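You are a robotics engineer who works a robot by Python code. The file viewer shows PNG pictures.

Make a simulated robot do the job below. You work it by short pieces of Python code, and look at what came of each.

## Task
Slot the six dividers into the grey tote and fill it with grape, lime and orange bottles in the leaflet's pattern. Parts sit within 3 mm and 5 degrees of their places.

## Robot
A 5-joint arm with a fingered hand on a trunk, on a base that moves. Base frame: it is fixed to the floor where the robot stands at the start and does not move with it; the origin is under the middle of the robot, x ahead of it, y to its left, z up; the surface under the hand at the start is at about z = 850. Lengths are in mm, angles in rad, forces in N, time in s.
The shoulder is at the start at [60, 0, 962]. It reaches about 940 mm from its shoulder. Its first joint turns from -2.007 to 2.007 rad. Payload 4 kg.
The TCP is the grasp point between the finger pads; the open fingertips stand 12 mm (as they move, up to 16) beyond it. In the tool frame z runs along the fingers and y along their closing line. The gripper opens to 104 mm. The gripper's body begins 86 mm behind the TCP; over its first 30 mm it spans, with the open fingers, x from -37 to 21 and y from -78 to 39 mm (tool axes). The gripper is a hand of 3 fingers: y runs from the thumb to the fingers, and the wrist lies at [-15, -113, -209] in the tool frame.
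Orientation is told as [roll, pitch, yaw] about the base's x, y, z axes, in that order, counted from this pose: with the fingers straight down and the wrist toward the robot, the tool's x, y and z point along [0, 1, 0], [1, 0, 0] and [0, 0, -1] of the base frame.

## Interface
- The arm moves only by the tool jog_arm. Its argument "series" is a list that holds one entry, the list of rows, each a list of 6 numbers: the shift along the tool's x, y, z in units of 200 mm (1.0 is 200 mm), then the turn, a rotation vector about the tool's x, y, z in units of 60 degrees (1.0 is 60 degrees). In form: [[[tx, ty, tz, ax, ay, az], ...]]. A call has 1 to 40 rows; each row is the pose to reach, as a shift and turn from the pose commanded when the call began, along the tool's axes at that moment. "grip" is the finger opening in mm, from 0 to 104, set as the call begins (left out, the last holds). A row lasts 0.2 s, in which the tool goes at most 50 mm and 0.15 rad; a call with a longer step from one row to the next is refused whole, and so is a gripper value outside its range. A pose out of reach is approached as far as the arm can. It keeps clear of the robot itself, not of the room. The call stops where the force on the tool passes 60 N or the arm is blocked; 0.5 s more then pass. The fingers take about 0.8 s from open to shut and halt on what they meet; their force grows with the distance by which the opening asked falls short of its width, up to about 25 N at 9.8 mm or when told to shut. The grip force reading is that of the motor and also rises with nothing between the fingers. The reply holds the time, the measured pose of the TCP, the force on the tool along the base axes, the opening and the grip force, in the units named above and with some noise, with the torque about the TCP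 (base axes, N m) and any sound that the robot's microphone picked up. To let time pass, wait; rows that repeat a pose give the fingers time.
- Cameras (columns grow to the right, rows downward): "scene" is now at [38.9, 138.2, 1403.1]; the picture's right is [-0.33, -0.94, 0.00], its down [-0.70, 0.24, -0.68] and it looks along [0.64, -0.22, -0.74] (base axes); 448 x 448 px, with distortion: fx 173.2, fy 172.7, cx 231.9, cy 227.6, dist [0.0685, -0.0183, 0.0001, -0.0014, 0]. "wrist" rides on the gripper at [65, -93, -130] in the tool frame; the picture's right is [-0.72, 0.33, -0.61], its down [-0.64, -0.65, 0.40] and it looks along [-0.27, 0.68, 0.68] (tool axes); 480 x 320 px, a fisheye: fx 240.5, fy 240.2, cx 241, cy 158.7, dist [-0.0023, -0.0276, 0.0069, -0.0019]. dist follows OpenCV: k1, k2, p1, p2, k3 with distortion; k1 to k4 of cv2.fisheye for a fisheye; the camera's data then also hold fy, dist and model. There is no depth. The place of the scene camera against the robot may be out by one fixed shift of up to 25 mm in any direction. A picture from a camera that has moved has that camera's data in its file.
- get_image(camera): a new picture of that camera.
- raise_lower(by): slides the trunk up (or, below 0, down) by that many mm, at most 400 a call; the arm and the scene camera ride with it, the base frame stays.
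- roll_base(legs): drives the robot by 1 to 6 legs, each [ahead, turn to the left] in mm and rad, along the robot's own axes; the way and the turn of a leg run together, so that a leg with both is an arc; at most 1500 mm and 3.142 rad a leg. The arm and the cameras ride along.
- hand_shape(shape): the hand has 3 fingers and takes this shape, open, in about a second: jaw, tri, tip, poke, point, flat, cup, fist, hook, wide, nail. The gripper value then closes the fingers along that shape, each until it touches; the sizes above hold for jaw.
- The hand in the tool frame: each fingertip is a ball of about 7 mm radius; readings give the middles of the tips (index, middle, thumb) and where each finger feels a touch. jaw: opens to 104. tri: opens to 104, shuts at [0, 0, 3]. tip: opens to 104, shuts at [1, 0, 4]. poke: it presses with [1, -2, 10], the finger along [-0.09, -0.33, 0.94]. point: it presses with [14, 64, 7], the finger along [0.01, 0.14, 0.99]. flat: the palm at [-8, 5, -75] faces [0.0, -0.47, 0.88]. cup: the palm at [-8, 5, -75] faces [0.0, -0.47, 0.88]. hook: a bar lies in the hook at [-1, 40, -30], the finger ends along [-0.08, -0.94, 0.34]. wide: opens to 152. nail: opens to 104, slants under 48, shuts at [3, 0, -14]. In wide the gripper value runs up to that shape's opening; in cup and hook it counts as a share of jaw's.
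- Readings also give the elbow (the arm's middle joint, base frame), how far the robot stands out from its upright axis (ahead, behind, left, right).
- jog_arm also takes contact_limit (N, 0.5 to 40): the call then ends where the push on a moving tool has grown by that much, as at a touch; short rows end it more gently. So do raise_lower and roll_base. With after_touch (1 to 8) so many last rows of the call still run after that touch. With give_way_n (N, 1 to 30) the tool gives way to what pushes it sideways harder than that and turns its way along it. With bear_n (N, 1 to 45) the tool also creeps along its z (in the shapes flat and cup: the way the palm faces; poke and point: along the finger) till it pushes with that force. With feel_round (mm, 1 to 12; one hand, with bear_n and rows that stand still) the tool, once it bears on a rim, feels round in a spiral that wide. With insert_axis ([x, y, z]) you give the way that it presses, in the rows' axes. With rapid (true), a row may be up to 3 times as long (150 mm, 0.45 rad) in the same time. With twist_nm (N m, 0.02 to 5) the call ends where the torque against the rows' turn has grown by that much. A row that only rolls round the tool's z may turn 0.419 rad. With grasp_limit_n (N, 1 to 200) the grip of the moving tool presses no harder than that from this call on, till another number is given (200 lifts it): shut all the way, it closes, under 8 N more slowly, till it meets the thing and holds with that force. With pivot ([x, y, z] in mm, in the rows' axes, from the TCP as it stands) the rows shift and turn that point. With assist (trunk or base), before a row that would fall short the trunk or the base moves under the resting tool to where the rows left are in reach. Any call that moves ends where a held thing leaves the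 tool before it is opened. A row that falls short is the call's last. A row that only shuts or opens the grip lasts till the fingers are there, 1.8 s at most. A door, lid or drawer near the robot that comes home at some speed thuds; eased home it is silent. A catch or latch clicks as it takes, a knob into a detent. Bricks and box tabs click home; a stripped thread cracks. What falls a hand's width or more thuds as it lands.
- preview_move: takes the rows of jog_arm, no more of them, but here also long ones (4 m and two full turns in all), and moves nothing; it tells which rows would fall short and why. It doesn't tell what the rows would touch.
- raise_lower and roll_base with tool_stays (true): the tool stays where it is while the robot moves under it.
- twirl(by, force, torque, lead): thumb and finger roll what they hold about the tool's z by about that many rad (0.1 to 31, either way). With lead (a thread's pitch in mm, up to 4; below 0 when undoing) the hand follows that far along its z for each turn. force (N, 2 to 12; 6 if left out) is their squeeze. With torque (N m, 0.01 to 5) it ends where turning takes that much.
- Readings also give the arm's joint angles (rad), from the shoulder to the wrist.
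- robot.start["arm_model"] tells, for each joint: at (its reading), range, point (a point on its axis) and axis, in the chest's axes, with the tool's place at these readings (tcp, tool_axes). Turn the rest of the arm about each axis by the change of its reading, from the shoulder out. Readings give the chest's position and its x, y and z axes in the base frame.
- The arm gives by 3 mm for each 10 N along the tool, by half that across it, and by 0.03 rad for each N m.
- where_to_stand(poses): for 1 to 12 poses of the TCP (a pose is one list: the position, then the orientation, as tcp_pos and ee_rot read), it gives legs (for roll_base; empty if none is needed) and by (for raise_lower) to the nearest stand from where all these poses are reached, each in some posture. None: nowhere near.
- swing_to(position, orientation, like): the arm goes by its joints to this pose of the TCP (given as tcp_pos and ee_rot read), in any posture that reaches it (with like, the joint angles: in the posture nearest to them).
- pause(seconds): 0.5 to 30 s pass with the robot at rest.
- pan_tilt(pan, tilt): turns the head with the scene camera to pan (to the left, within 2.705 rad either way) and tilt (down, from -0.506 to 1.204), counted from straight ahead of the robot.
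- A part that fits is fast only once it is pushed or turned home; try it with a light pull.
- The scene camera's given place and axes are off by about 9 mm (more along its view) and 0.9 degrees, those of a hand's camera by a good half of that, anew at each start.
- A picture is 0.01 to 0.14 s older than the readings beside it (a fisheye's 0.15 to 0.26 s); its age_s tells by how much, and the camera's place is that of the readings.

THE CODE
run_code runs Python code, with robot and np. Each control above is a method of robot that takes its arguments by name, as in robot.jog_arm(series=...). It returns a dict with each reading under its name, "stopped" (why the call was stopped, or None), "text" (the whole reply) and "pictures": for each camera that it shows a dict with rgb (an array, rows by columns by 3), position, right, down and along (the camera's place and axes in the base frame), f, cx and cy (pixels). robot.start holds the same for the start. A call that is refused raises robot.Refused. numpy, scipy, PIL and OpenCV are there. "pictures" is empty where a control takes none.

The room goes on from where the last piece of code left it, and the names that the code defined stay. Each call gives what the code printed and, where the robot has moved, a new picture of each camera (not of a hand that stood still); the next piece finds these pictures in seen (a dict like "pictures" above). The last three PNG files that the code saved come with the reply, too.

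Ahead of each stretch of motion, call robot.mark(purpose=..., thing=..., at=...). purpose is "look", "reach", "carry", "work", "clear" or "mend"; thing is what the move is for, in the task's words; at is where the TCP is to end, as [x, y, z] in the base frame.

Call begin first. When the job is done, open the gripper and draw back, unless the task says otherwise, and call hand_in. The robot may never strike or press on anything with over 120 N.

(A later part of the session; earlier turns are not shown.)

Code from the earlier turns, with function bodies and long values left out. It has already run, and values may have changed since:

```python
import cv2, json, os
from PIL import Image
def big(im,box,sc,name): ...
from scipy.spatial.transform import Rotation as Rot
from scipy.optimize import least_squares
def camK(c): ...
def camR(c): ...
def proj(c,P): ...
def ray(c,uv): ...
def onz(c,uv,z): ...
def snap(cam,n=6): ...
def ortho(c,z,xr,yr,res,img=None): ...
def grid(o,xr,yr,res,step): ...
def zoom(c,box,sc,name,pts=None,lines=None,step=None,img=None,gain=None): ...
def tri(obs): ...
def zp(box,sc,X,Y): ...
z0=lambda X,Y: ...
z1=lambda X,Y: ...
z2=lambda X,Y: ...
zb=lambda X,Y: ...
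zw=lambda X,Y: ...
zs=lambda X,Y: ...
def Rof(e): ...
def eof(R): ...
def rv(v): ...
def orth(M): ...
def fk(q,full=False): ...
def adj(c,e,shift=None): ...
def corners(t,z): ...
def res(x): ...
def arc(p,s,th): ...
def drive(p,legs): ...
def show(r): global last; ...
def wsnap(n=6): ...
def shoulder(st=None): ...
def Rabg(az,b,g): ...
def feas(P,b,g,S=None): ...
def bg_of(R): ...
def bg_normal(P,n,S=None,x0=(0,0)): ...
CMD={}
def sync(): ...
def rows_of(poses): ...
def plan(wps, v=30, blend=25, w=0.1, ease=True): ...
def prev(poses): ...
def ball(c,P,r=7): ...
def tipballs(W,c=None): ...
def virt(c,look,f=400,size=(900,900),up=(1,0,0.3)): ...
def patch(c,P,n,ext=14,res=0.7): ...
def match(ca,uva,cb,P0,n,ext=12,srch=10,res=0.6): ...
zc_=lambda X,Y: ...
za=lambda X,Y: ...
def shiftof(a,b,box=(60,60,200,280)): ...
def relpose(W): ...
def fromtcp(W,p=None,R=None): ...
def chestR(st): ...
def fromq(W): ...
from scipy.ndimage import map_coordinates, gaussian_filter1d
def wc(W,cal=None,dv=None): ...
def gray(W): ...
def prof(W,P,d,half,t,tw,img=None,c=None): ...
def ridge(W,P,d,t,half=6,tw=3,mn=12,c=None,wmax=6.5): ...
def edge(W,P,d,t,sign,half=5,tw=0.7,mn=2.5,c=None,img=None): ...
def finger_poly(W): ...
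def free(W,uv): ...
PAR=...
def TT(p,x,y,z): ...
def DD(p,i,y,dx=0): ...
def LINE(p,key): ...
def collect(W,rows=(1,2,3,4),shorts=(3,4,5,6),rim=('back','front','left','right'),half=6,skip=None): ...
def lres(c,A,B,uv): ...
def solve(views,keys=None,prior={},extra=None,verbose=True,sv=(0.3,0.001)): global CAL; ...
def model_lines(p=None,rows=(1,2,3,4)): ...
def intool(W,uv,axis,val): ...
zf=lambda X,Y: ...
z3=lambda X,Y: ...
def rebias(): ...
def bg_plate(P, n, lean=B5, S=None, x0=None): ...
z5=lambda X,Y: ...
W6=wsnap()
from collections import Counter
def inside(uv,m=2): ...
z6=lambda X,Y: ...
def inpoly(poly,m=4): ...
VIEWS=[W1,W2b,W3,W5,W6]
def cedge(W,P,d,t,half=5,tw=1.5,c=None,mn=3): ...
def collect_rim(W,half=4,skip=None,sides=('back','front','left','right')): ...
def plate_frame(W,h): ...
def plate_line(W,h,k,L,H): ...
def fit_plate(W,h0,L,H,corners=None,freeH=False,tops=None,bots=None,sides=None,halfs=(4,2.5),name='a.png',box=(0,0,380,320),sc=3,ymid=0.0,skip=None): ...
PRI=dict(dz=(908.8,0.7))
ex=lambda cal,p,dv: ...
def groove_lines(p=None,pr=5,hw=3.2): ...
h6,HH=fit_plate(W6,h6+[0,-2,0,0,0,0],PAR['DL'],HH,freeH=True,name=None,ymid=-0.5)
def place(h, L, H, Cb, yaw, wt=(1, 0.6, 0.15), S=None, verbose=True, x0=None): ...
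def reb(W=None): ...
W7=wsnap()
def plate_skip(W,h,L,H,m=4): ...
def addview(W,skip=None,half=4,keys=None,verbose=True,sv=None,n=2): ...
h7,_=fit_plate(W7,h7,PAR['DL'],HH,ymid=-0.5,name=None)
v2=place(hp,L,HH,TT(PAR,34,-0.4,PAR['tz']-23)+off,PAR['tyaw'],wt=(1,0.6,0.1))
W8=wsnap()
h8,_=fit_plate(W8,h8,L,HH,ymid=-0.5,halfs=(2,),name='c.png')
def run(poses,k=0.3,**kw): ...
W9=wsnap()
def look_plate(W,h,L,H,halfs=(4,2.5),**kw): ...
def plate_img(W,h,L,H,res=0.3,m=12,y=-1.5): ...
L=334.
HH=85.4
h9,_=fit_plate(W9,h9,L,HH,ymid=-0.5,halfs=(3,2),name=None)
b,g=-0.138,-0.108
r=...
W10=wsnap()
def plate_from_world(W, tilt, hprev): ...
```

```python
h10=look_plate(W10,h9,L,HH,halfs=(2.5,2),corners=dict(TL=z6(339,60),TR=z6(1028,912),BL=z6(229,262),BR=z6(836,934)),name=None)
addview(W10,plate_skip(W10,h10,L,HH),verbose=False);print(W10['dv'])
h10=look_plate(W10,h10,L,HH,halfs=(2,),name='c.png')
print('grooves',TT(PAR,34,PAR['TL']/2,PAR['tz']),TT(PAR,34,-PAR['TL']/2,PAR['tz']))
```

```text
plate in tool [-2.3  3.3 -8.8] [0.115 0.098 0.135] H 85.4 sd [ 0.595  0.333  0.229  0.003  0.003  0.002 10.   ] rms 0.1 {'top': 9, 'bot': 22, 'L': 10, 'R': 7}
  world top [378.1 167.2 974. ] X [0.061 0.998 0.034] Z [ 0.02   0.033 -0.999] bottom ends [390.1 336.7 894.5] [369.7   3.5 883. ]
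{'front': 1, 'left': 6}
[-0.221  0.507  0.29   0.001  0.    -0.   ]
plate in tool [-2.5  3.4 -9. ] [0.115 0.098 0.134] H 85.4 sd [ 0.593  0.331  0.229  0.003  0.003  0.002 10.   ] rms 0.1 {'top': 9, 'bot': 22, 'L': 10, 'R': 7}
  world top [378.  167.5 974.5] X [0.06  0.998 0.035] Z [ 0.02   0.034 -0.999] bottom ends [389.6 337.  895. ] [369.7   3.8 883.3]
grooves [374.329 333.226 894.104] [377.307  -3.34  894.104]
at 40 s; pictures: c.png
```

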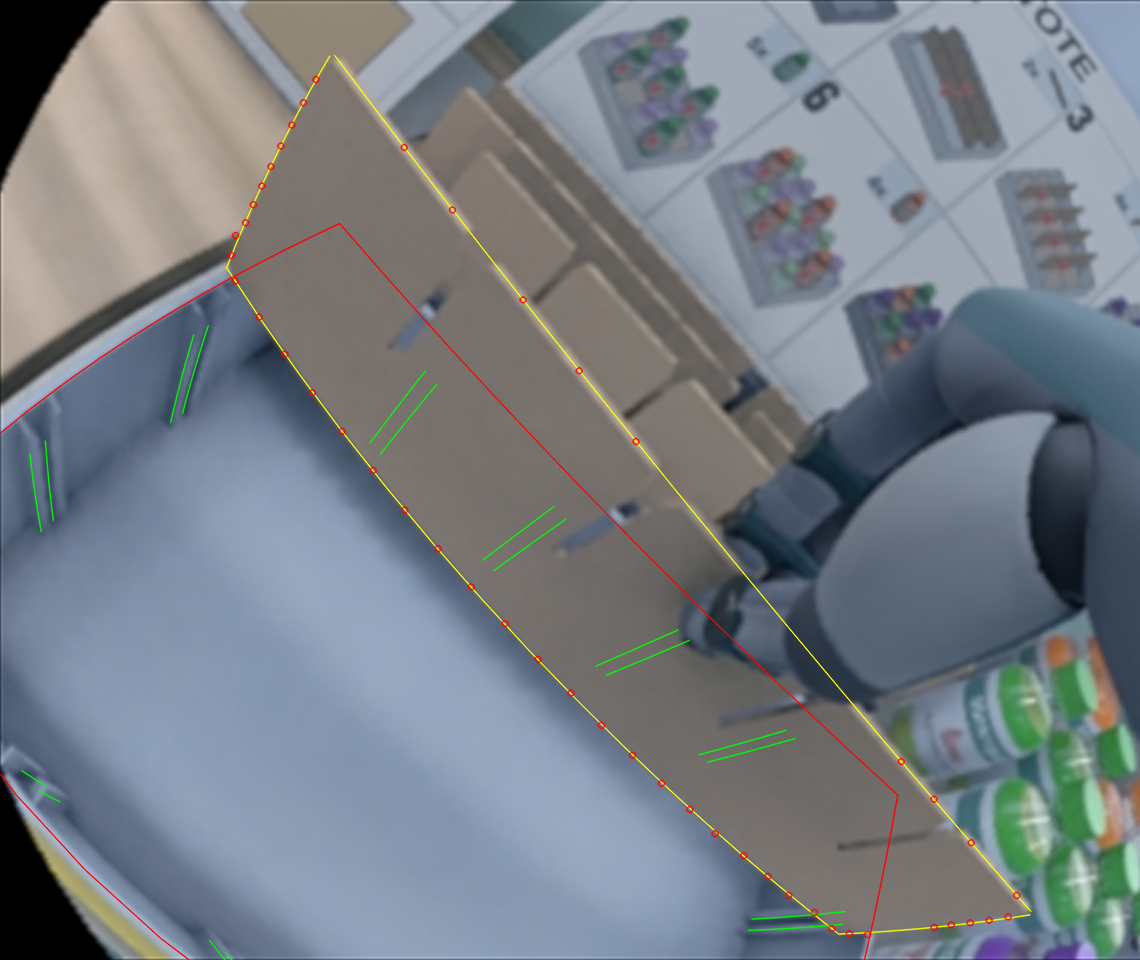

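```python
robot.mark(purpose="carry",thing="first long divider",at=[375,166,900])
off=-W10['dv'][:3]
v=place(h10,L,HH,TT(PAR,34,-1.2,PAR['tz']+9)+off,PAR['tyaw'],wt=(1,0.6,0.05))
b,g,_=bg_of(CMD['R'])
r=run(plan([[375,168,973,b,g-0.015],list(v)],v=5,w=0.03,blend=3,ease=False))
W11=wsnap();print(r['fingertips'])
h11=look_plate(W11,h10,L,HH,halfs=(4,2.5),name=None)
addview(W11,plate_skip(W11,h11,L,HH),verbose=False);print(W11['dv'])
h11=look_plate(W11,h11,L,HH,halfs=(2,),name='c.png')
print('grooves',TT(PAR,34,PAR['TL']/2,PAR['tz']),TT(PAR,34,-PAR['TL']/2,PAR['tz']))
```

```text
place: tcp [373.5 166.7 978.6] b,g [-0.115 -0.195] yaw err 0.0001 lean -0.0000 tilt -0.0293
t 40.9 stop None tcp [374.2, 166.0, 979.0] rot [-0.14, -0.107, 0.157] F [-0.4, -0.8, -0.9] T [0.02, 0.0, 0.02] open 0.0 gf 25.7
   q [0.691, 0.281, 0.0, 2.103, 0.0, -0.005, -0.201] base [-208.9, 121.3, 0.684] chest [-208.2, 123.1, 1092.3]
   > touch: [[7.8, 0.8, 3.6], [-11.3, -1.3, 3.3], [-0.1, -2.1, 3.1]]
   > joints allow a turn about the tool's z of: [0.0, 0.0]
   err [ 0.7 -0.7  0.4] [-0.005 -0.004  0.005]
[[6.4, 4.3, 2.4], [-11.3, 4.5, 3.1], [0.8, -7.8, 1.3]]
plate in tool [ -1.6   0.3 -11.7] [0.082 0.071 0.107] H 85.4 sd [ 0.669  0.344  0.268  0.003  0.003  0.002 10.   ] rms 0.17 {'top': 11, 'bot': 21, 'L': 10, 'R': 6}
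  world top [373.3 165.9 990.8] X [-0.039  0.997 -0.061] Z [ 0.039 -0.059 -0.998] bottom ends [370.  327.4 895.5] [383.2  -5.7 915.7]
{'front': 3, 'left': 7, 'right': 1}
[-0.265  0.752  0.203  0.002  0.001 -0.   ]
plate in tool [ -2.2   0.6 -12.1] [0.081 0.072 0.104] H 85.4 sd [ 0.671  0.347  0.273  0.003  0.003  0.002 10.   ] rms 0.15 {'top': 11, 'bot': 21, 'L': 10, 'R': 5}
  world top [373.3 166.1 991.5] X [-0.043  0.997 -0.058] Z [ 0.038 -0.056 -0.998] bottom ends [369.4 327.8 896.6] [383.7  -5.3 916. ]
grooves [374.434 332.654 894.428] [378.223  -4.364 894.428]
at 41 s; pictures: scene, wrist, c.png
```

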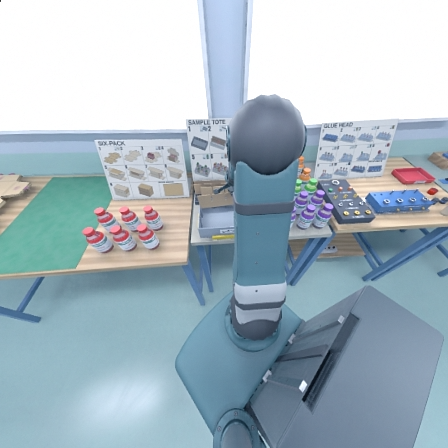

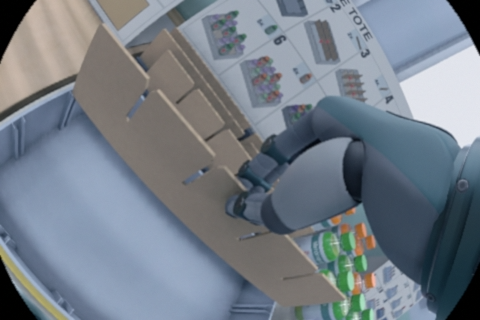

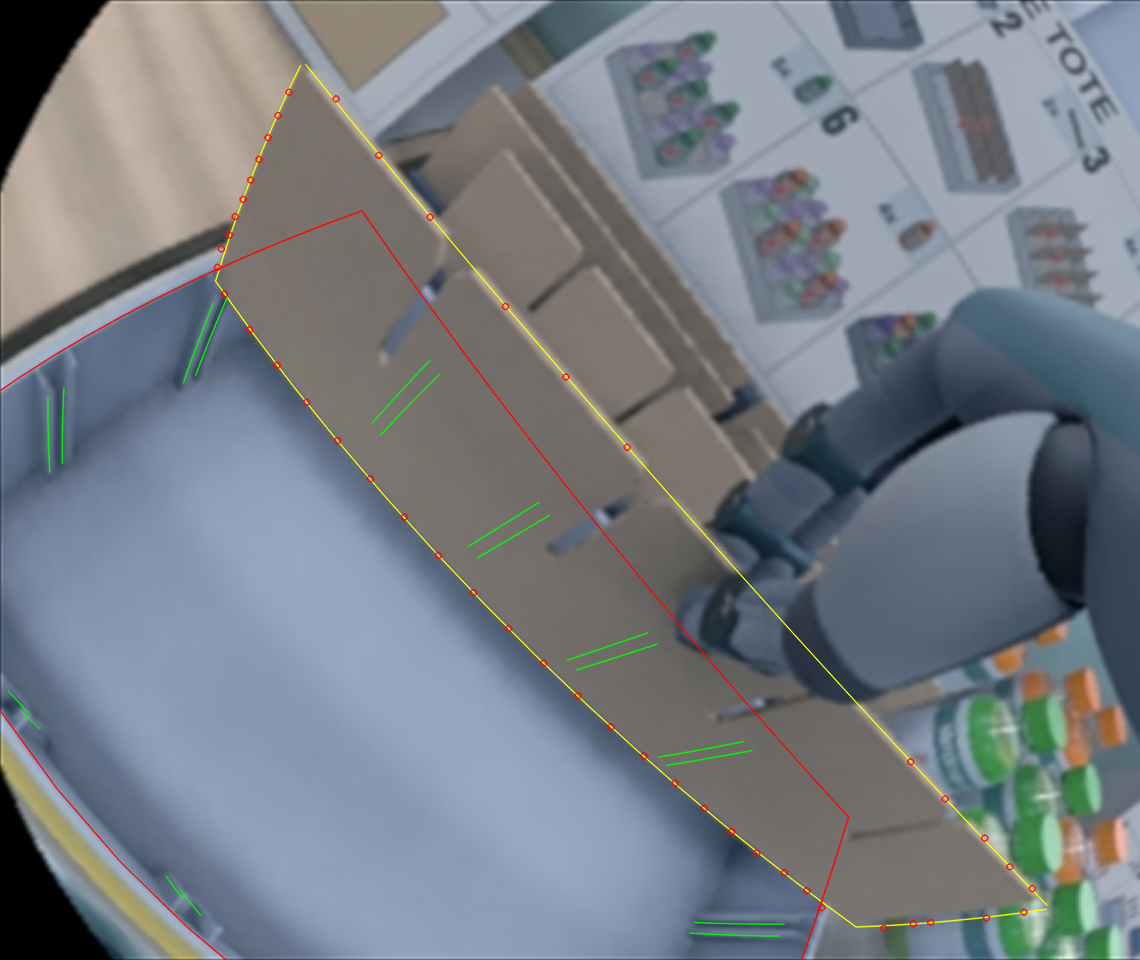

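```python
off=-W11['dv'][:3]
v=place(h11,L,HH,TT(PAR,34,-1.0,PAR['tz']+7)+off,PAR['tyaw'],wt=(1,0.6,0.05))
v2=place(h11,L,HH,TT(PAR,34,-1.0,PAR['tz']+1)+off,PAR['tyaw'],wt=(1,0.6,0.05))
r=run(plan([list(v),list(v2)],v=3,w=0.02,blend=1,ease=False))
W12=wsnap();print(r['fingertips'])
h12=look_plate(W12,h11,L,HH,halfs=(4,2.5),name=None)
addview(W12,plate_skip(W12,h12,L,HH),verbose=False);print(W12['dv'])
h12=look_plate(W12,h12,L,HH,halfs=(2,),name='c.png')
print('grooves',TT(PAR,34,PAR['TL']/2,PAR['tz']),TT(PAR,34,-PAR['TL']/2,PAR['tz']))
zoom(wc(W12),(35,60,115,140),10,'a.png',gain=(30,220));zoom(wc(W12),(240,270,320,320),10,'b.png',gain=(30,220))
```

```text
place: tcp [376.8 166.  974.3] b,g [-0.081 -0.161] yaw err 0.0001 lean -0.0000 tilt -0.0308
place: tcp [376.8 166.  968.3] b,g [-0.081 -0.161] yaw err 0.0001 lean -0.0000 tilt -0.0308
t 42.2 stop None tcp [375.7, 166.0, 968.9] rot [-0.111, -0.069, 0.126] F [0.0, 0.3, -1.0] T [0.0, -0.02, 0.0] open 0.0 gf 25.0
   q [0.695, 0.316, 0.0, 2.072, 0.0, 0.031, -0.166] base [-208.9, 121.3, 0.684] chest [-208.1, 123.1, 1092.3]
   > touch: [[4.6, 1.7, 2.3], [-11.7, 1.2, 3.2], [-0.7, -2.4, 2.6]]
   > joints allow a turn about the tool's z of: [0.0, 0.0]
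   err [-1.1  0.   0.6] [-0.004  0.004  0.005]
[[5.5, 6.1, 3.2], [-12.3, 5.4, 3.9], [-0.7, -5.8, 1.9]]
plate in tool [ -6.5  -2.9 -16. ] [0.079 0.07  0.061] H 85.4 sd [ 0.688  0.36   0.306  0.003  0.004  0.003 10.   ] rms 0.15 {'top': 11, 'bot': 21, 'L': 7, 'R': 5}
  world top [372.3 160.9 985.3] X [-0.059  0.998 -0.038] Z [-0.003 -0.039 -0.999] bottom ends [362.2 324.2 893.5] [381.9  -9.  906.4]
{'front': 3, 'left': 6}
[ 0.101  0.153  0.069  0.    -0.    -0.   ]
plate in tool [ -6.8  -3.  -16. ] [0.076 0.078 0.057] H 85.4 sd [ 0.676  0.337  0.289  0.003  0.003  0.002 10.   ] rms 0.18 {'top': 9, 'bot': 21, 'L': 10, 'R': 5}
  world top [372.3 160.6 985.4] X [-0.064  0.998 -0.03 ] Z [-0.001 -0.031 -1.   ] bottom ends [361.5 324.6 895. ] [382.9  -8.5 905.1]
grooves [374.383 332.383 894.488] [378.25   -4.678 894.488]
at 42 s; pictures: scene, wrist, c.png, a.png, b.png
```

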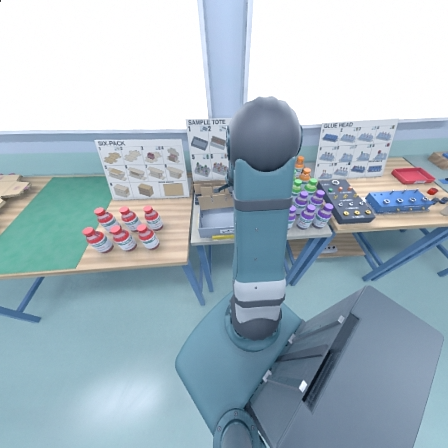

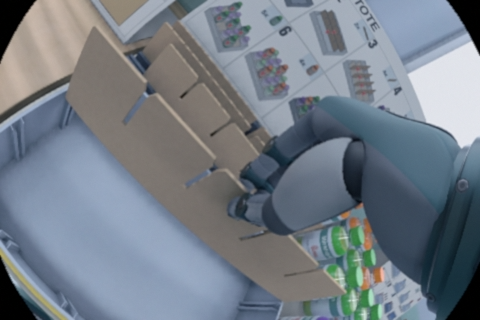

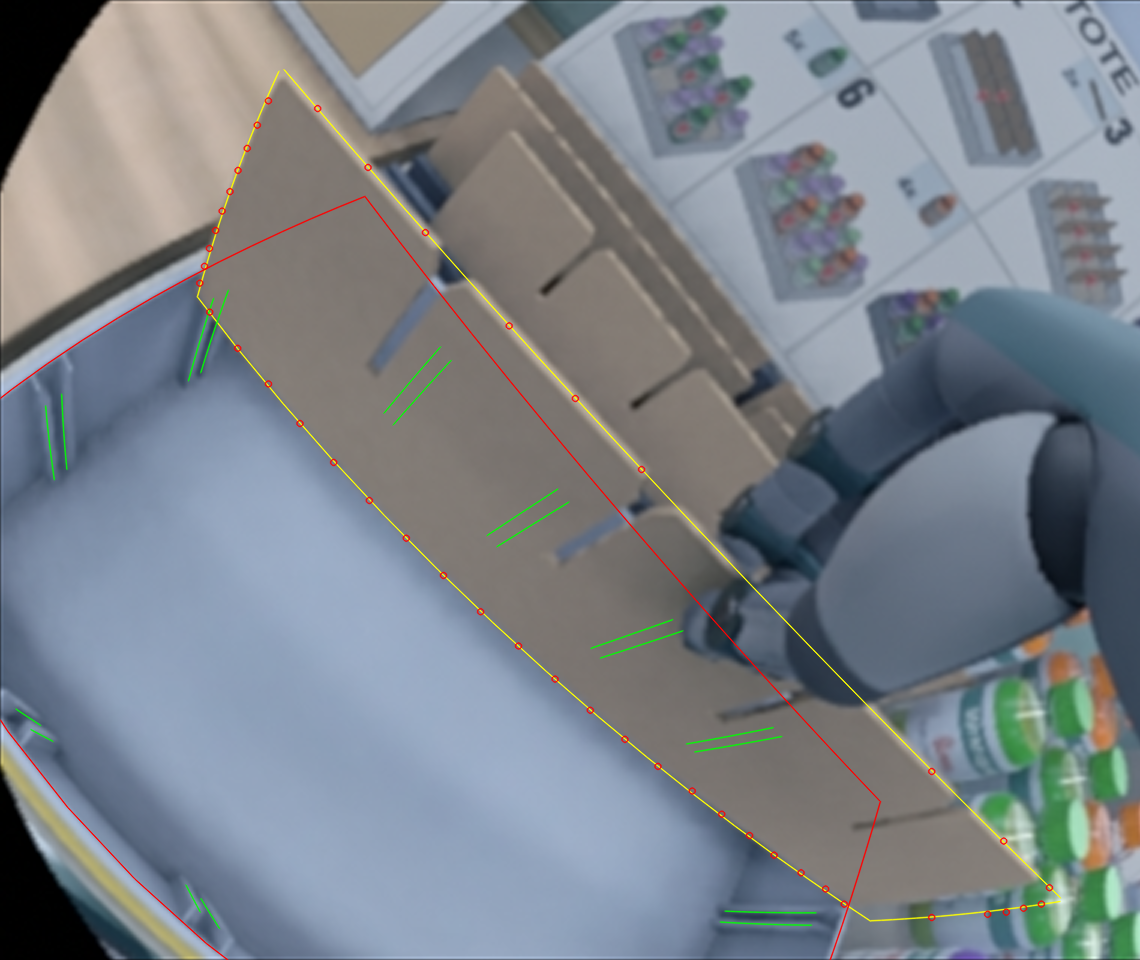

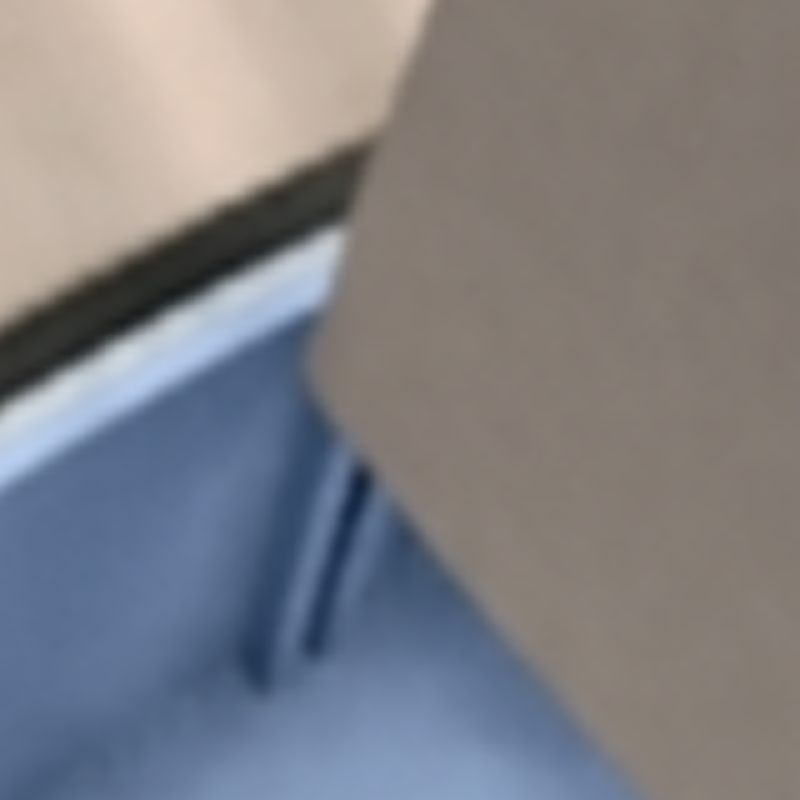

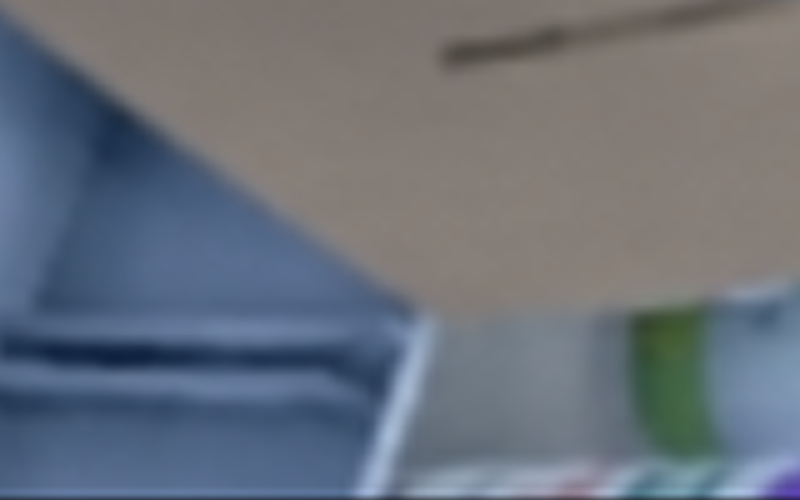

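```python
def firstedge(W,P,d,t,inn=8,out=8,tw=1.2,c=None,thr=9):
    # walk outward from inside the plate to the first change of colour
    c=c or wc(W);s=np.arange(-inn,out+1e-6,0.1);tt=np.linspace(-tw,tw,5)
    Q=np.array(P)+s[:,None,None]*np.array(d,float)+tt[None,:,None]*np.array(t,float);uv=proj(c,Q.reshape(-1,3))
    ok=inside(uv).reshape(len(s),5).all(1)
    if not ok[:40].all():return None
    n=len(s) if ok.all() else int(np.argmin(ok))
    I=np.stack([map_coordinates(W['f32'][...,ch],[uv[:,1],uv[:,0]],order=3,prefilter=False,mode='nearest').reshape(len(s),5).mean(1) for ch in range(3)],1)[:n];s=s[:n]
    ref=I[:10].mean(0)
    if not(ref[0]>ref[2]+2 and ref[0]>ref[1]+1):return None
    px=np.linalg.norm(uv[-3]-uv[2])/(inn+out)
    G=np.sqrt((np.gradient(gaussian_filter1d(I,2,axis=0),s,axis=0)**2).mean(1))/px
    D=np.sqrt(((I-ref)**2).mean(1))
    for i in range(10,n-4):
        if G[i]>=G[i-1] and G[i]>G[i+1] and G[i]>2.6 and D[min(n-1,i+int(12/px))]>thr:
            return proj(c,np.array(P)+np.array(d)*s[i])[0],G[i],s[i]
    return None
def fit_plate(W,h0,L,H,corners=None,freeH=False,tops=None,bots=None,sides=None,halfs=(9,4,3),name='a.png',box=(0,0,380,320),sc=3,ymid=-0.5,skip=None,quiet=False,pinz=3.):
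    c=wc(W);gray(W);h=np.array(h0,float)
    if corners is not None:
        def f0(v):
            O,R=plate_frame(W,v[:6]);Q={'TL':[L/2,0,0],'TR':[-L/2,0,0],'BL':[L/2,-1.5,H],'BR':[-L/2,-1.5,H]}
            return np.r_[np.concatenate([proj(c,O+R@np.array(Q[k]))[0]-uv for k,uv in corners.items()]),(v[:3]-h[:3])/10,(v[3:6]-h[3:6])/0.2]
        h=least_squares(f0,h).x
    hs=h.copy()
    for it,half in enumerate(halfs):
        O,R=plate_frame(W,h);X,Y,Z=R.T;ob=[];F=O-1.5*Y
        for x in (tops if tops is not None else ([k*67.3+o for k in range(-2,3) for o in(-20,0,20)] if L>250 else np.linspace(-L/2+8,L/2-8,14))):
            m=firstedge(W,F+X*x,-Z,X,inn=half+3,out=half+2,c=c)
            if m is not None and free(W,m[0]):
                m2=ridge(W,O+X*x-Z*m[2],Y,X,half=2.5,tw=2,c=c,wmax=7,mn=6)
                if m2 is not None:ob.append(('top',m2[0]))
        for x in (bots if bots is not None else np.linspace(-L/2+8,L/2-8,22)):
            m=firstedge(W,F+X*x+Z*H,Z,X,inn=half*1.5+3,out=half*1.5+2,c=c)
            if m is not None and free(W,m[0]):ob.append(('bot',m[0]))
        for k,sg in(('L',1),('R',-1)):
            for z in (sides if sides is not None else np.linspace(10,H-8,10)):
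                m=firstedge(W,F+X*sg*L/2+Z*z,X*sg,Z,inn=half+4,out=half+2,c=c)
                if m is not None and free(W,m[0]):ob.append((k,m[0]))
        if skip: ob=[o for o in ob if not skip(*o)]
        ks=[k for k,_ in ob];RY=ray(c,np.array([u for _,u in ob]))
        def f(v,det=False,cs=4):
            Hh=v[6] if freeH else H;N={}
            for k in set(ks):
                A,B=plate_line(W,v[:6],k,L,Hh);n=np.cross(A-c['position'],B-c['position']);N[k]=n/np.linalg.norm(n)
            e=240*(RY*np.array([N[k] for k in ks])).sum(1)
            if det:return e
            e=e/0.35;Rp=rv(v[3:6]);pin=Rp[:,1]@(np.array([0,ymid,pinz])-v[:3])
            return np.r_[np.sign(e)*np.sqrt(cs*np.log1p(e*e/cs)),(v[6]-H)/10,pin/0.8,(v[:3]-hs[:3])/3,(v[3:6]-hs[3:6])/0.15]
        v=np.r_[h,H]
        for cs in((400,30,4) if it==0 else(4,)):
            so=least_squares(lambda v:f(v,cs=cs),v,x_scale=[1,1,1,.01,.01,.01,1]);v=so.x
        h=v[:6];H=v[6] if freeH else H
    e=f(v,True);O,R=plate_frame(W,h)
    if not quiet:
        print('plate in tool',h[:3].round(1),h[3:].round(4),'H',round(H,1),'rms',np.sqrt(np.median(e**2)).round(2),'good',dict(Counter(k for k,ee in zip(ks,e) if abs(ee)<0.8)),'bad',int((np.abs(e)>=0.8).sum()))
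        print('  world top',O.round(1),'X',R[:,0].round(4),'Z',R[:,2].round(4),'bottom ends',(O+R@[L/2,0,H]).round(1),(O+R@[-L/2,0,H]).round(1))
    if name:zoom(c,box,sc,name,pts=[u for _,u in ob],lines=[(*plate_line(W,h,k,L,H),(255,255,0)) for k in('top','bot','L','R')]+model_lines(rows=())+groove_lines())
    return h,H
for W,h in((W6,h6),(W7,h6),(W8,h7),(W9,h8),(W10,h10),(W11,h10),(W12,h11)):
    hh,_=fit_plate(W,h,L,HH,name='c.png' if W is W12 else None);print('   tips',W['tips'].tolist())
h12=hh
```

```text
plate in tool [-2.2  3.9 -9.6] [0.151 0.029 0.037] H 85.4 rms 0.08 good {'top': 11, 'bot': 21, 'L': 9, 'R': 9} bad 1
  world top [ 379.1  162.1 1015.8] X [0.036 0.999 0.016] Z [-0.041  0.018 -0.999] bottom ends [381.6 330.5 933.1] [369.6  -3.3 927.8]
   tips [[3.8, 6.4, 3.0], [-8.0, 4.4, 4.2], [1.0, -6.2, 2.0]]
plate in tool [-2.2  3.4 -9.9] [0.14  0.02  0.063] H 85.4 rms 0.08 good {'top': 10, 'bot': 21, 'L': 8, 'R': 9} bad 2
  world top [377.5 166.6 989.9] X [ 0.015  0.999 -0.029] Z [ 0.013 -0.03  -1.   ] bottom ends [381.2 331.  899.6] [376.1  -2.8 909.5]
   tips [[3.8, 6.4, 3.0], [-8.9, 5.3, 3.6], [1.0, -6.2, 2.0]]
plate in tool [-1.7  3.7 -9.8] [ 0.146 -0.051  0.066] H 85.4 rms 0.13 good {'top': 11, 'bot': 22, 'L': 7, 'R': 7} bad 4
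  world top [377.8 168.2 957.8] X [-0.017  0.991 -0.136] Z [ 0.003 -0.136 -0.991] bottom ends [375.2 322.  850.6] [380.9  -8.8 895.9]
   tips [[3.8, 6.4, 3.0], [-9.8, 5.2, 3.0], [1.0, -6.2, 2.0]]
plate in tool [-1.   3.9 -9.6] [ 0.148 -0.095  0.063] H 85.4 rms 0.09 good {'top': 10, 'bot': 21, 'L': 7, 'R': 9} bad 1
  world top [377.5 171.  950.7] X [-0.015  0.984 -0.176] Z [ 0.004 -0.176 -0.984] bottom ends [375.4 320.3 837.2] [380.2  -8.4 896. ]
   tips [[3.8, 6.4, 3.0], [-9.8, 5.2, 3.0], [1.0, -6.2, 2.0]]
plate in tool [-3.   3.8 -9.3] [0.116 0.097 0.132] H 85.4 rms 0.16 good {'top': 9, 'bot': 22, 'L': 9, 'R': 10} bad 1
  world top [378.4 167.  974.8] X [0.058 0.998 0.034] Z [ 0.019  0.033 -0.999] bottom ends [389.6 336.4 895.2] [370.4   3.2 883.8]
   tips [[6.4, 4.3, 2.4], [-10.2, 5.5, 3.9], [0.4, -5.3, 1.7]]
plate in tool [ -1.9   1.3 -11.5] [0.085 0.071 0.105] H 85.4 rms 0.12 good {'top': 11, 'bot': 21, 'L': 10, 'R': 1} bad 1
  world top [374.  166.4 990.9] X [-0.042  0.997 -0.059] Z [ 0.035 -0.058 -0.998] bottom ends [370.  328.1 895.8] [383.9  -5.1 915.5]
   tips [[6.4, 4.3, 2.4], [-11.3, 4.5, 3.1], [0.8, -7.8, 1.3]]
plate in tool [ -3.8   2.5 -10.2] [0.104 0.087 0.049] H 85.4 rms 0.12 good {'top': 11, 'bot': 22, 'L': 10, 'R': 3} bad 0
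  world top [377.9 163.7 979.6] X [-0.071  0.997 -0.022] Z [-0.03  -0.024 -0.999] bottom ends [363.5 328.2 890.6] [387.3  -4.9 898. ]
   tips [[5.5, 6.1, 3.2], [-12.3, 5.4, 3.9], [-0.7, -5.8, 1.9]]
at 42 s; pictures: c.png
```

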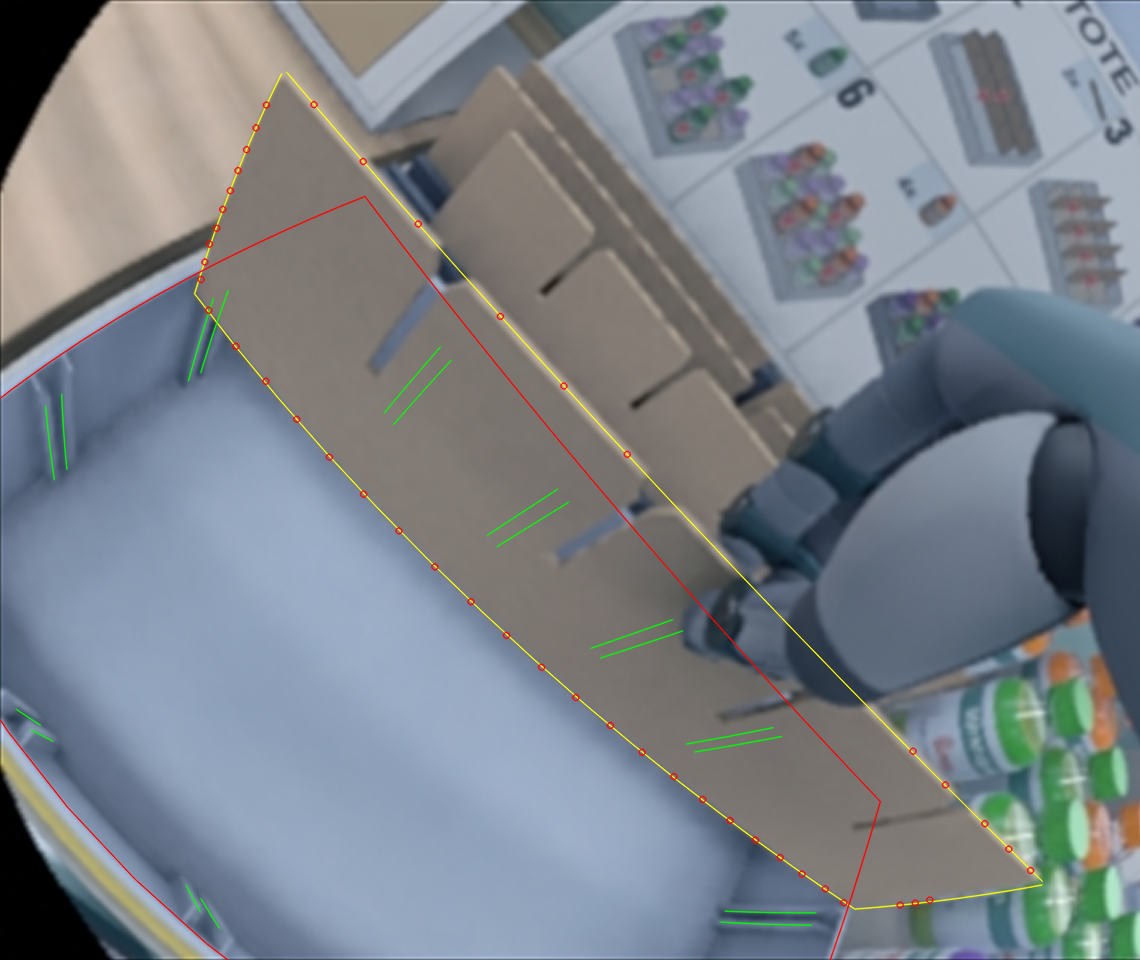

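```python
off=-W12['dv'][:3];hp=h12+[0,0,0,0,0,0.006]
v=place(hp,L,HH,TT(PAR,34,1.0,PAR['tz']+7.5)+off,PAR['tyaw'],wt=(1,0.6,0.05))
b,g,_=bg_of(CMD['R'])
r=run(plan([[*CMD['P'][:2],CMD['P'][2]+6,b,g+0.01],list(v)],v=5,w=0.03,blend=2,ease=False))
def check(h,L,H,xg=34,name='c.png'):
    W=wsnap();print(last['fingertips'])
    h,_=fit_plate(W,h,L,H,name=None,quiet=True)
    addview(W,plate_skip(W,h,L,H),verbose=False);print('dv',W['dv'])
    h,_=fit_plate(W,h,L,H,halfs=(3,),name=name)
    print('grooves',TT(PAR,xg,PAR['TL']/2,PAR['tz']),TT(PAR,xg,-PAR['TL']/2,PAR['tz']))
    return W,h
W13,h13=check(h12,L,HH)
zoom(wc(W13),(35,60,115,140),10,'a.png',gain=(30,220));zoom(wc(W13),(240,270,320,320),10,'b.png',gain=(30,220))
```

```text
place: tcp [374.6 165.9 976.7] b,g [-0.106 -0.101] yaw err -0.0000 lean 0.0000 tilt 0.0212
t 43.3 stop None tcp [374.1, 166.5, 977.0] rot [-0.069, -0.102, 0.067] F [0.0, -0.3, -0.6] T [0.03, 0.01, -0.01] open 0.0 gf 25.0
   q [0.7, 0.29, 0.0, 2.096, 0.0, 0.005, -0.099] base [-208.9, 121.3, 0.684] chest [-208.3, 123.1, 1092.3]
   > touch: [[4.9, 1.2, 3.3], [-11.4, 1.0, 3.4], [-1.1, -2.1, 2.7]]
   > joints allow a turn about the tool's z of: [0.0, 0.0]
   err [-0.5  0.6  0.3] [ 0.     0.001 -0.002]
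[[5.5, 6.1, 3.2], [-12.3, 5.4, 3.9], [-0.7, -5.8, 1.9]]
{'front': 3, 'left': 6, 'right': 1}
dv [-0.15  -1.461 -0.597 -0.003 -0.     0.001]
plate in tool [-5.7  2.5 -9.9] [0.1   0.087 0.045] H 85.4 rms 0.12 good {'top': 11, 'bot': 22, 'L': 9, 'R': 8} bad 1
  world top [375.7 160.2 986.9] X [-0.02   1.     0.018] Z [ 0.003  0.018 -1.   ] bottom ends [372.6 328.7 904.5] [379.3  -5.2 898.4]
grooves [374.851 330.702 894.762] [377.625  -5.548 894.762]
at 43 s; pictures: scene, wrist, c.png, a.png, b.png
```

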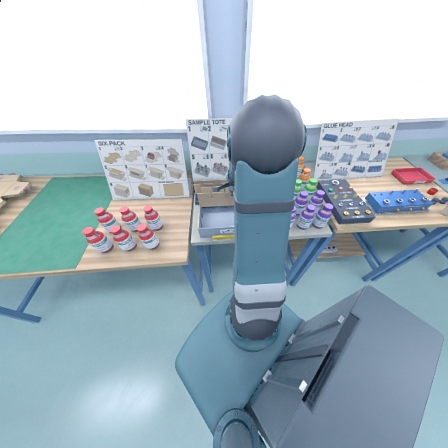

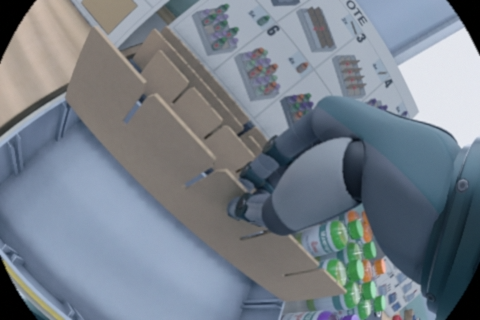

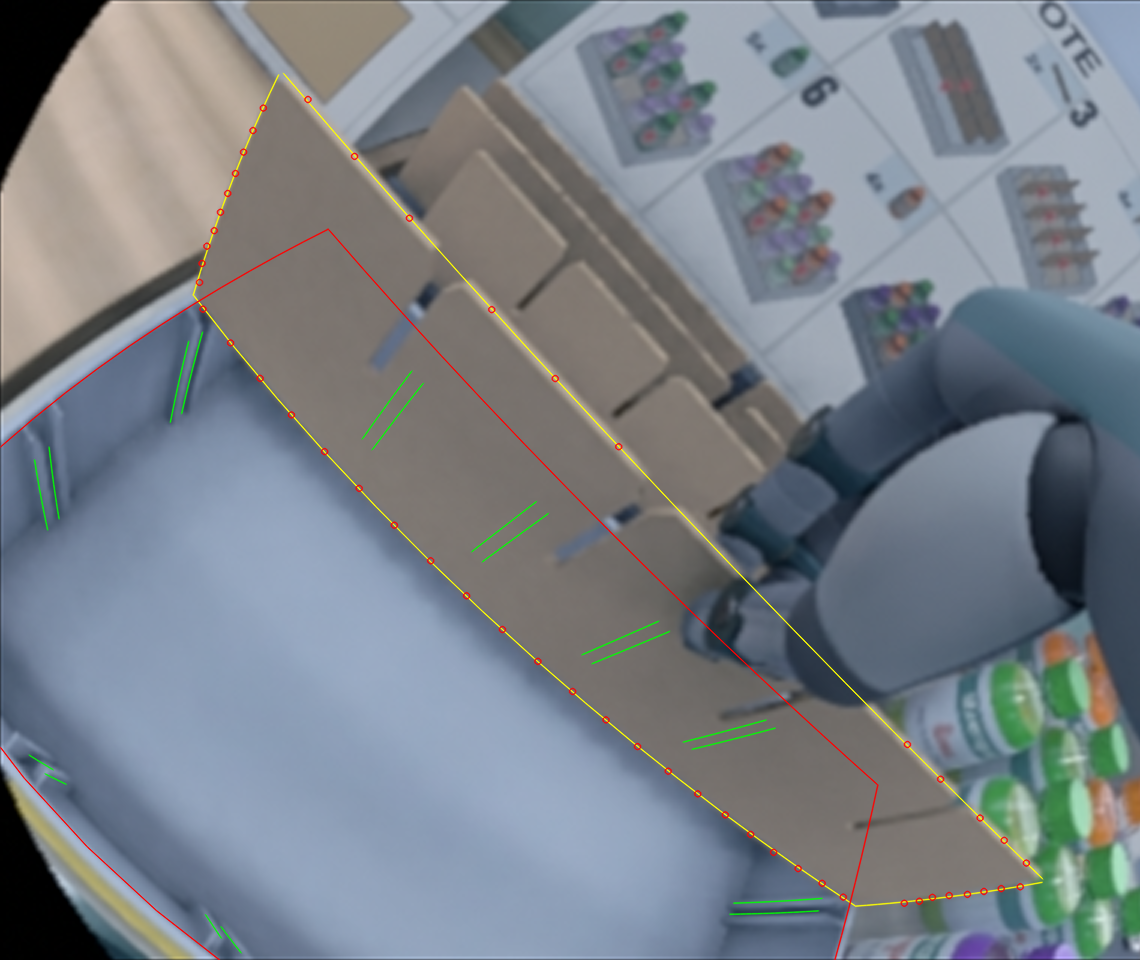

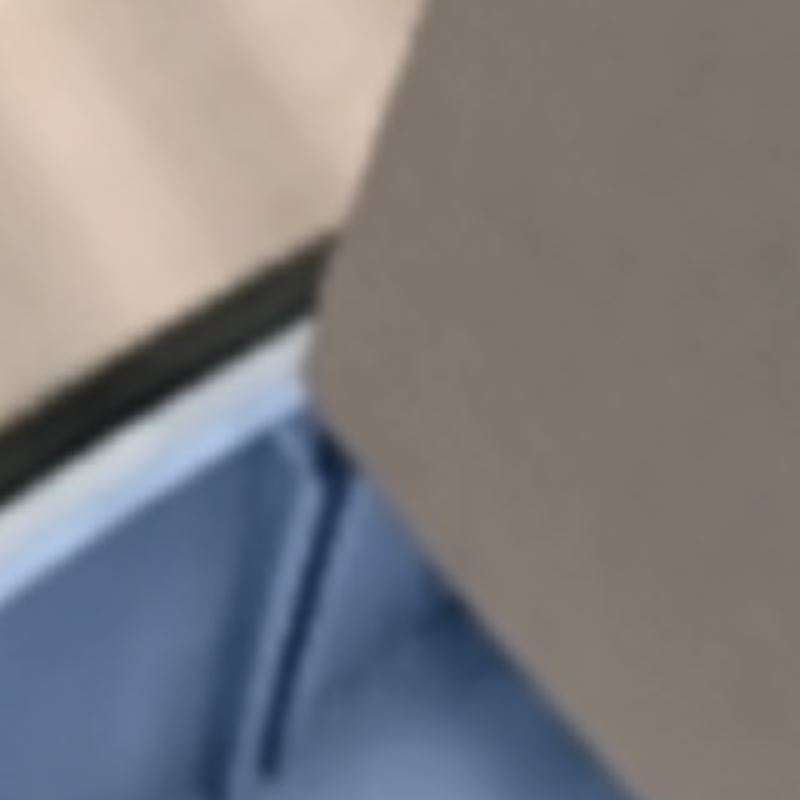

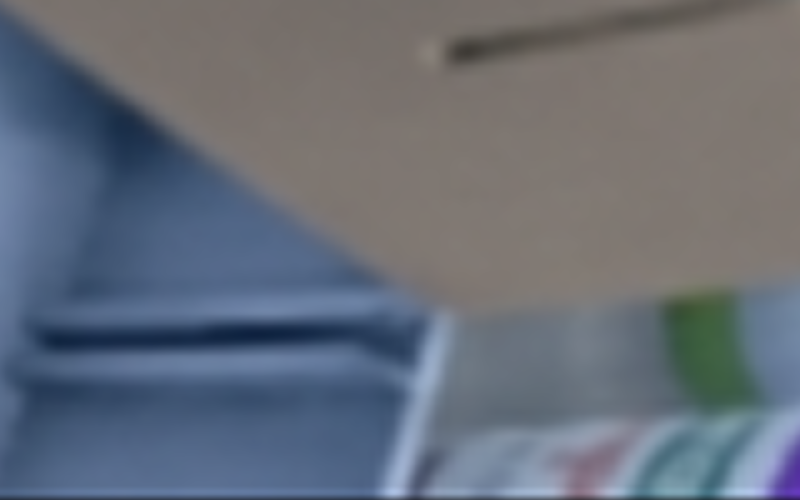

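```python
import functools
_solve=solve
def solve(views,**kw):
    kw.setdefault('sv',(0.6,0.003));return _solve(views,**kw)
solve(VIEWS,prior=PRI,extra=ex,keys=[k for k in PAR if k!='pit'])
h13,_=fit_plate(W13,h13,L,HH,halfs=(3,),name=None)
print('grooves',TT(PAR,34,PAR['TL']/2,PAR['tz']),TT(PAR,34,-PAR['TL']/2,PAR['tz']))
def rel_pose(W,h,L,H,Cb,yaw,wt=(1,0.6,0.05)):
    # target for the command: shift the present command by what the plate still has to move
    dv=W['dv'];Rt=rv(dv[3:])@W['R'];Pt=W['tcp']+dv[:3]
    O,Q=plate_frame(W,h);b,g,_=bg_of(CMD['R']);Rc=feas(CMD['P'],b,g)[0];Yd=np.array([np.cos(yaw),np.sin(yaw),0])
    def pose(v):
        D=feas(v[:3],v[3],v[4])[0]@Rc.T;return D@Q,Pt+(v[:3]-CMD['P'])+D@(O-Pt)
    def f(v):
        Q2,O2=pose(v);return np.r_[O2+Q2[:,2]*H-Cb,wt[0]*200*Q2[:,0]@Yd,wt[1]*200*Q2[:,2]@Yd,wt[2]*200*Q2[2,0]]
    v=least_squares(f,np.r_[CMD['P'],b,g],x_scale=[1,1,1,.01,.01]).x;Q2,O2=pose(v)
    print('cmd',v[:3].round(1),v[3:].round(4),'from',CMD['P'].round(1),np.round([b,g],4),'yaw err %.4f lean %.4f tilt %.4f'%(Q2[:,0]@Yd,Q2[:,2]@Yd,Q2[2,0]))
    return v
v=rel_pose(W13,h13,L,HH,TT(PAR,34,2.3,PAR['tz']+7),PAR['tyaw'])
```

```text
chi2 106.6 n 518 cal [ 2.7  -3.55  0.38] [ 0.002 -0.003 -0.005] sd [2.64 0.68 1.11] [0.003 0.002 0.004]
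tx=341.2(0.9) ty=165.7(2.6) tyaw=0.007445(0.0038) TL=335.3(1.3) TW=199.8(0.6) tz=894.6(0.9) dz=908.9(0.7) dyaw=0.006225(0.0039) d1=485.6(0.9) d2=516.0(1.0) d3=546.5(1.0) d4=576.8(1.1) dy1=167.4(2.7) dy2=167.4(2.8) DL=331.0(1.3) dy3=273.4(2.8) dy4=273.4(2.9) dy5=62.3(2.8) dy6=63.1(2.8) DS=197.0(0.8)
  view 0 [-0.11 -0.14  0.41] [-0.    -0.001 -0.002]
  view 1 [ 0.48 -0.84  0.2 ] [-0.003 -0.     0.001]
  view 2 [-0.33 -0.32  0.35] [-0.003  0.002  0.002]
  view 3 [-0.41  0.56 -0.51] [ 0.002 -0.002  0.   ]
  view 4 [ 1.41  0.63 -0.6 ] [ 0.    -0.001  0.   ]
  view 5 [ 0.45 -0.18 -0.29] [-0.001 -0.001 -0.001]
  view 6 [-0.6   0.18  0.26] [ 0.001  0.002 -0.   ]
  view 7 [ 0.47 -0.34  0.5 ] [-0.001 -0.001 -0.002]
  view 8 [-0.92  0.51  0.36] [0.002 0.002 0.001]
  view 9 [-0.31  0.92 -0.17] [ 0.005  0.002 -0.001]
  view 10 [0.14 0.4  0.19] [ 0.002 -0.    -0.001]
  view 11 [-0.27 -1.39 -0.81] [-0.005 -0.     0.003]
  off: [((0, ('end', 2, 1)), [-0.6]), ((1, ('end', 5, -1)), [1.7]), ((2, ('end', 4, -1)), [-0.7])]
plate in tool [-2.2  2.3 -9.3] [0.105 0.087 0.049] H 85.4 rms 0.12 good {'top': 10, 'bot': 22, 'L': 10, 'R': 6} bad 1
  world top [375.2 163.7 985.8] X [-0.018  1.     0.015] Z [-0.002  0.015 -1.   ] bottom ends [372.  331.9 902.8] [378.1  -2.  897.9]
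grooves [373.987 333.654 894.552] [376.484  -1.677 894.552]
cmd [374.5 168.4 978. ] [-0.107 -0.082] from [374.4 166.1 976.8] [-0.105 -0.101] yaw err -0.0001 lean -0.0000 tilt 0.0278
at 43 s; pictures: none, as the robot has not moved
```

```python
b,g=v[3],v[4]
wp=[[374.5,168.7,978,b,g],[374.5,168.7,971.5,b,g],[374.5,164.2,971,b,g],[374.5,164.6,960,b,g],[374.5,166,948,b,g-0.005]]
pp=[(np.array(q[:3]),feas(q[:3],q[3],q[4])[0]) for q in wp]
def seg(q0,q1,n): return [(q[:3],feas(q[:3],q[3],q[4])[0]) for q in np.linspace(q0,q1,n+1)[1:]]
pp=seg(wp[0],wp[0],1)+seg(wp[0],wp[1],2)+seg(wp[1],wp[2],2)+seg(wp[2],wp[3],3)+seg(wp[3],wp[4],3)
r=run(pp,contact_limit=5)
W14,h14=check(h13,L,HH)
zoom(wc(W14),(35,40,115,140),9,'a.png',gain=(30,220));zoom(wc(W14),(240,270,320,320),10,'b.png',gain=(30,220))
```

```text
t 45.9 stop None tcp [373.9, 166.0, 947.4] rot [-0.055, -0.103, 0.053] F [0.3, 0.0, 0.5] T [-0.03, 0.0, -0.03] open 0.0 gf 24.9
   q [0.702, 0.349, 0.0, 2.115, 0.0, -0.073, -0.082] base [-208.9, 121.3, 0.684] chest [-208.2, 123.2, 1092.3]
   > touch: [[4.8, 1.2, 3.3], [-11.0, -0.3, 2.8], [-1.4, -2.6, 3.6]]
   > joints allow a turn about the tool's z of: [0.0, 0.0]
   err [-0.6  0.  -0.6] [ 0.004  0.002 -0.003]
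[[5.6, 5.0, 2.9], [-12.3, 5.4, 3.9], [-1.0, -6.6, 2.0]]
{'front': 1, 'left': 6, 'right': 2}
dv [ 0.536 -0.06   1.198 -0.003 -0.    -0.001]
plate in tool [-1.2  2.4 -9. ] [0.107 0.079 0.047] H 85.4 rms 0.17 good {'top': 11, 'bot': 21, 'L': 9, 'R': 5} bad 1
  world top [375.9 165.3 957.9] X [-0.003  1.     0.024] Z [-0.003  0.024 -1.   ] bottom ends [375.2 334.3 876.4] [376.1   0.4 868.5]
grooves [373.893 334.227 894.45 ] [376.437  -1.286 894.45 ]
at 46 s; pictures: scene, wrist, c.png, a.png, b.png
```

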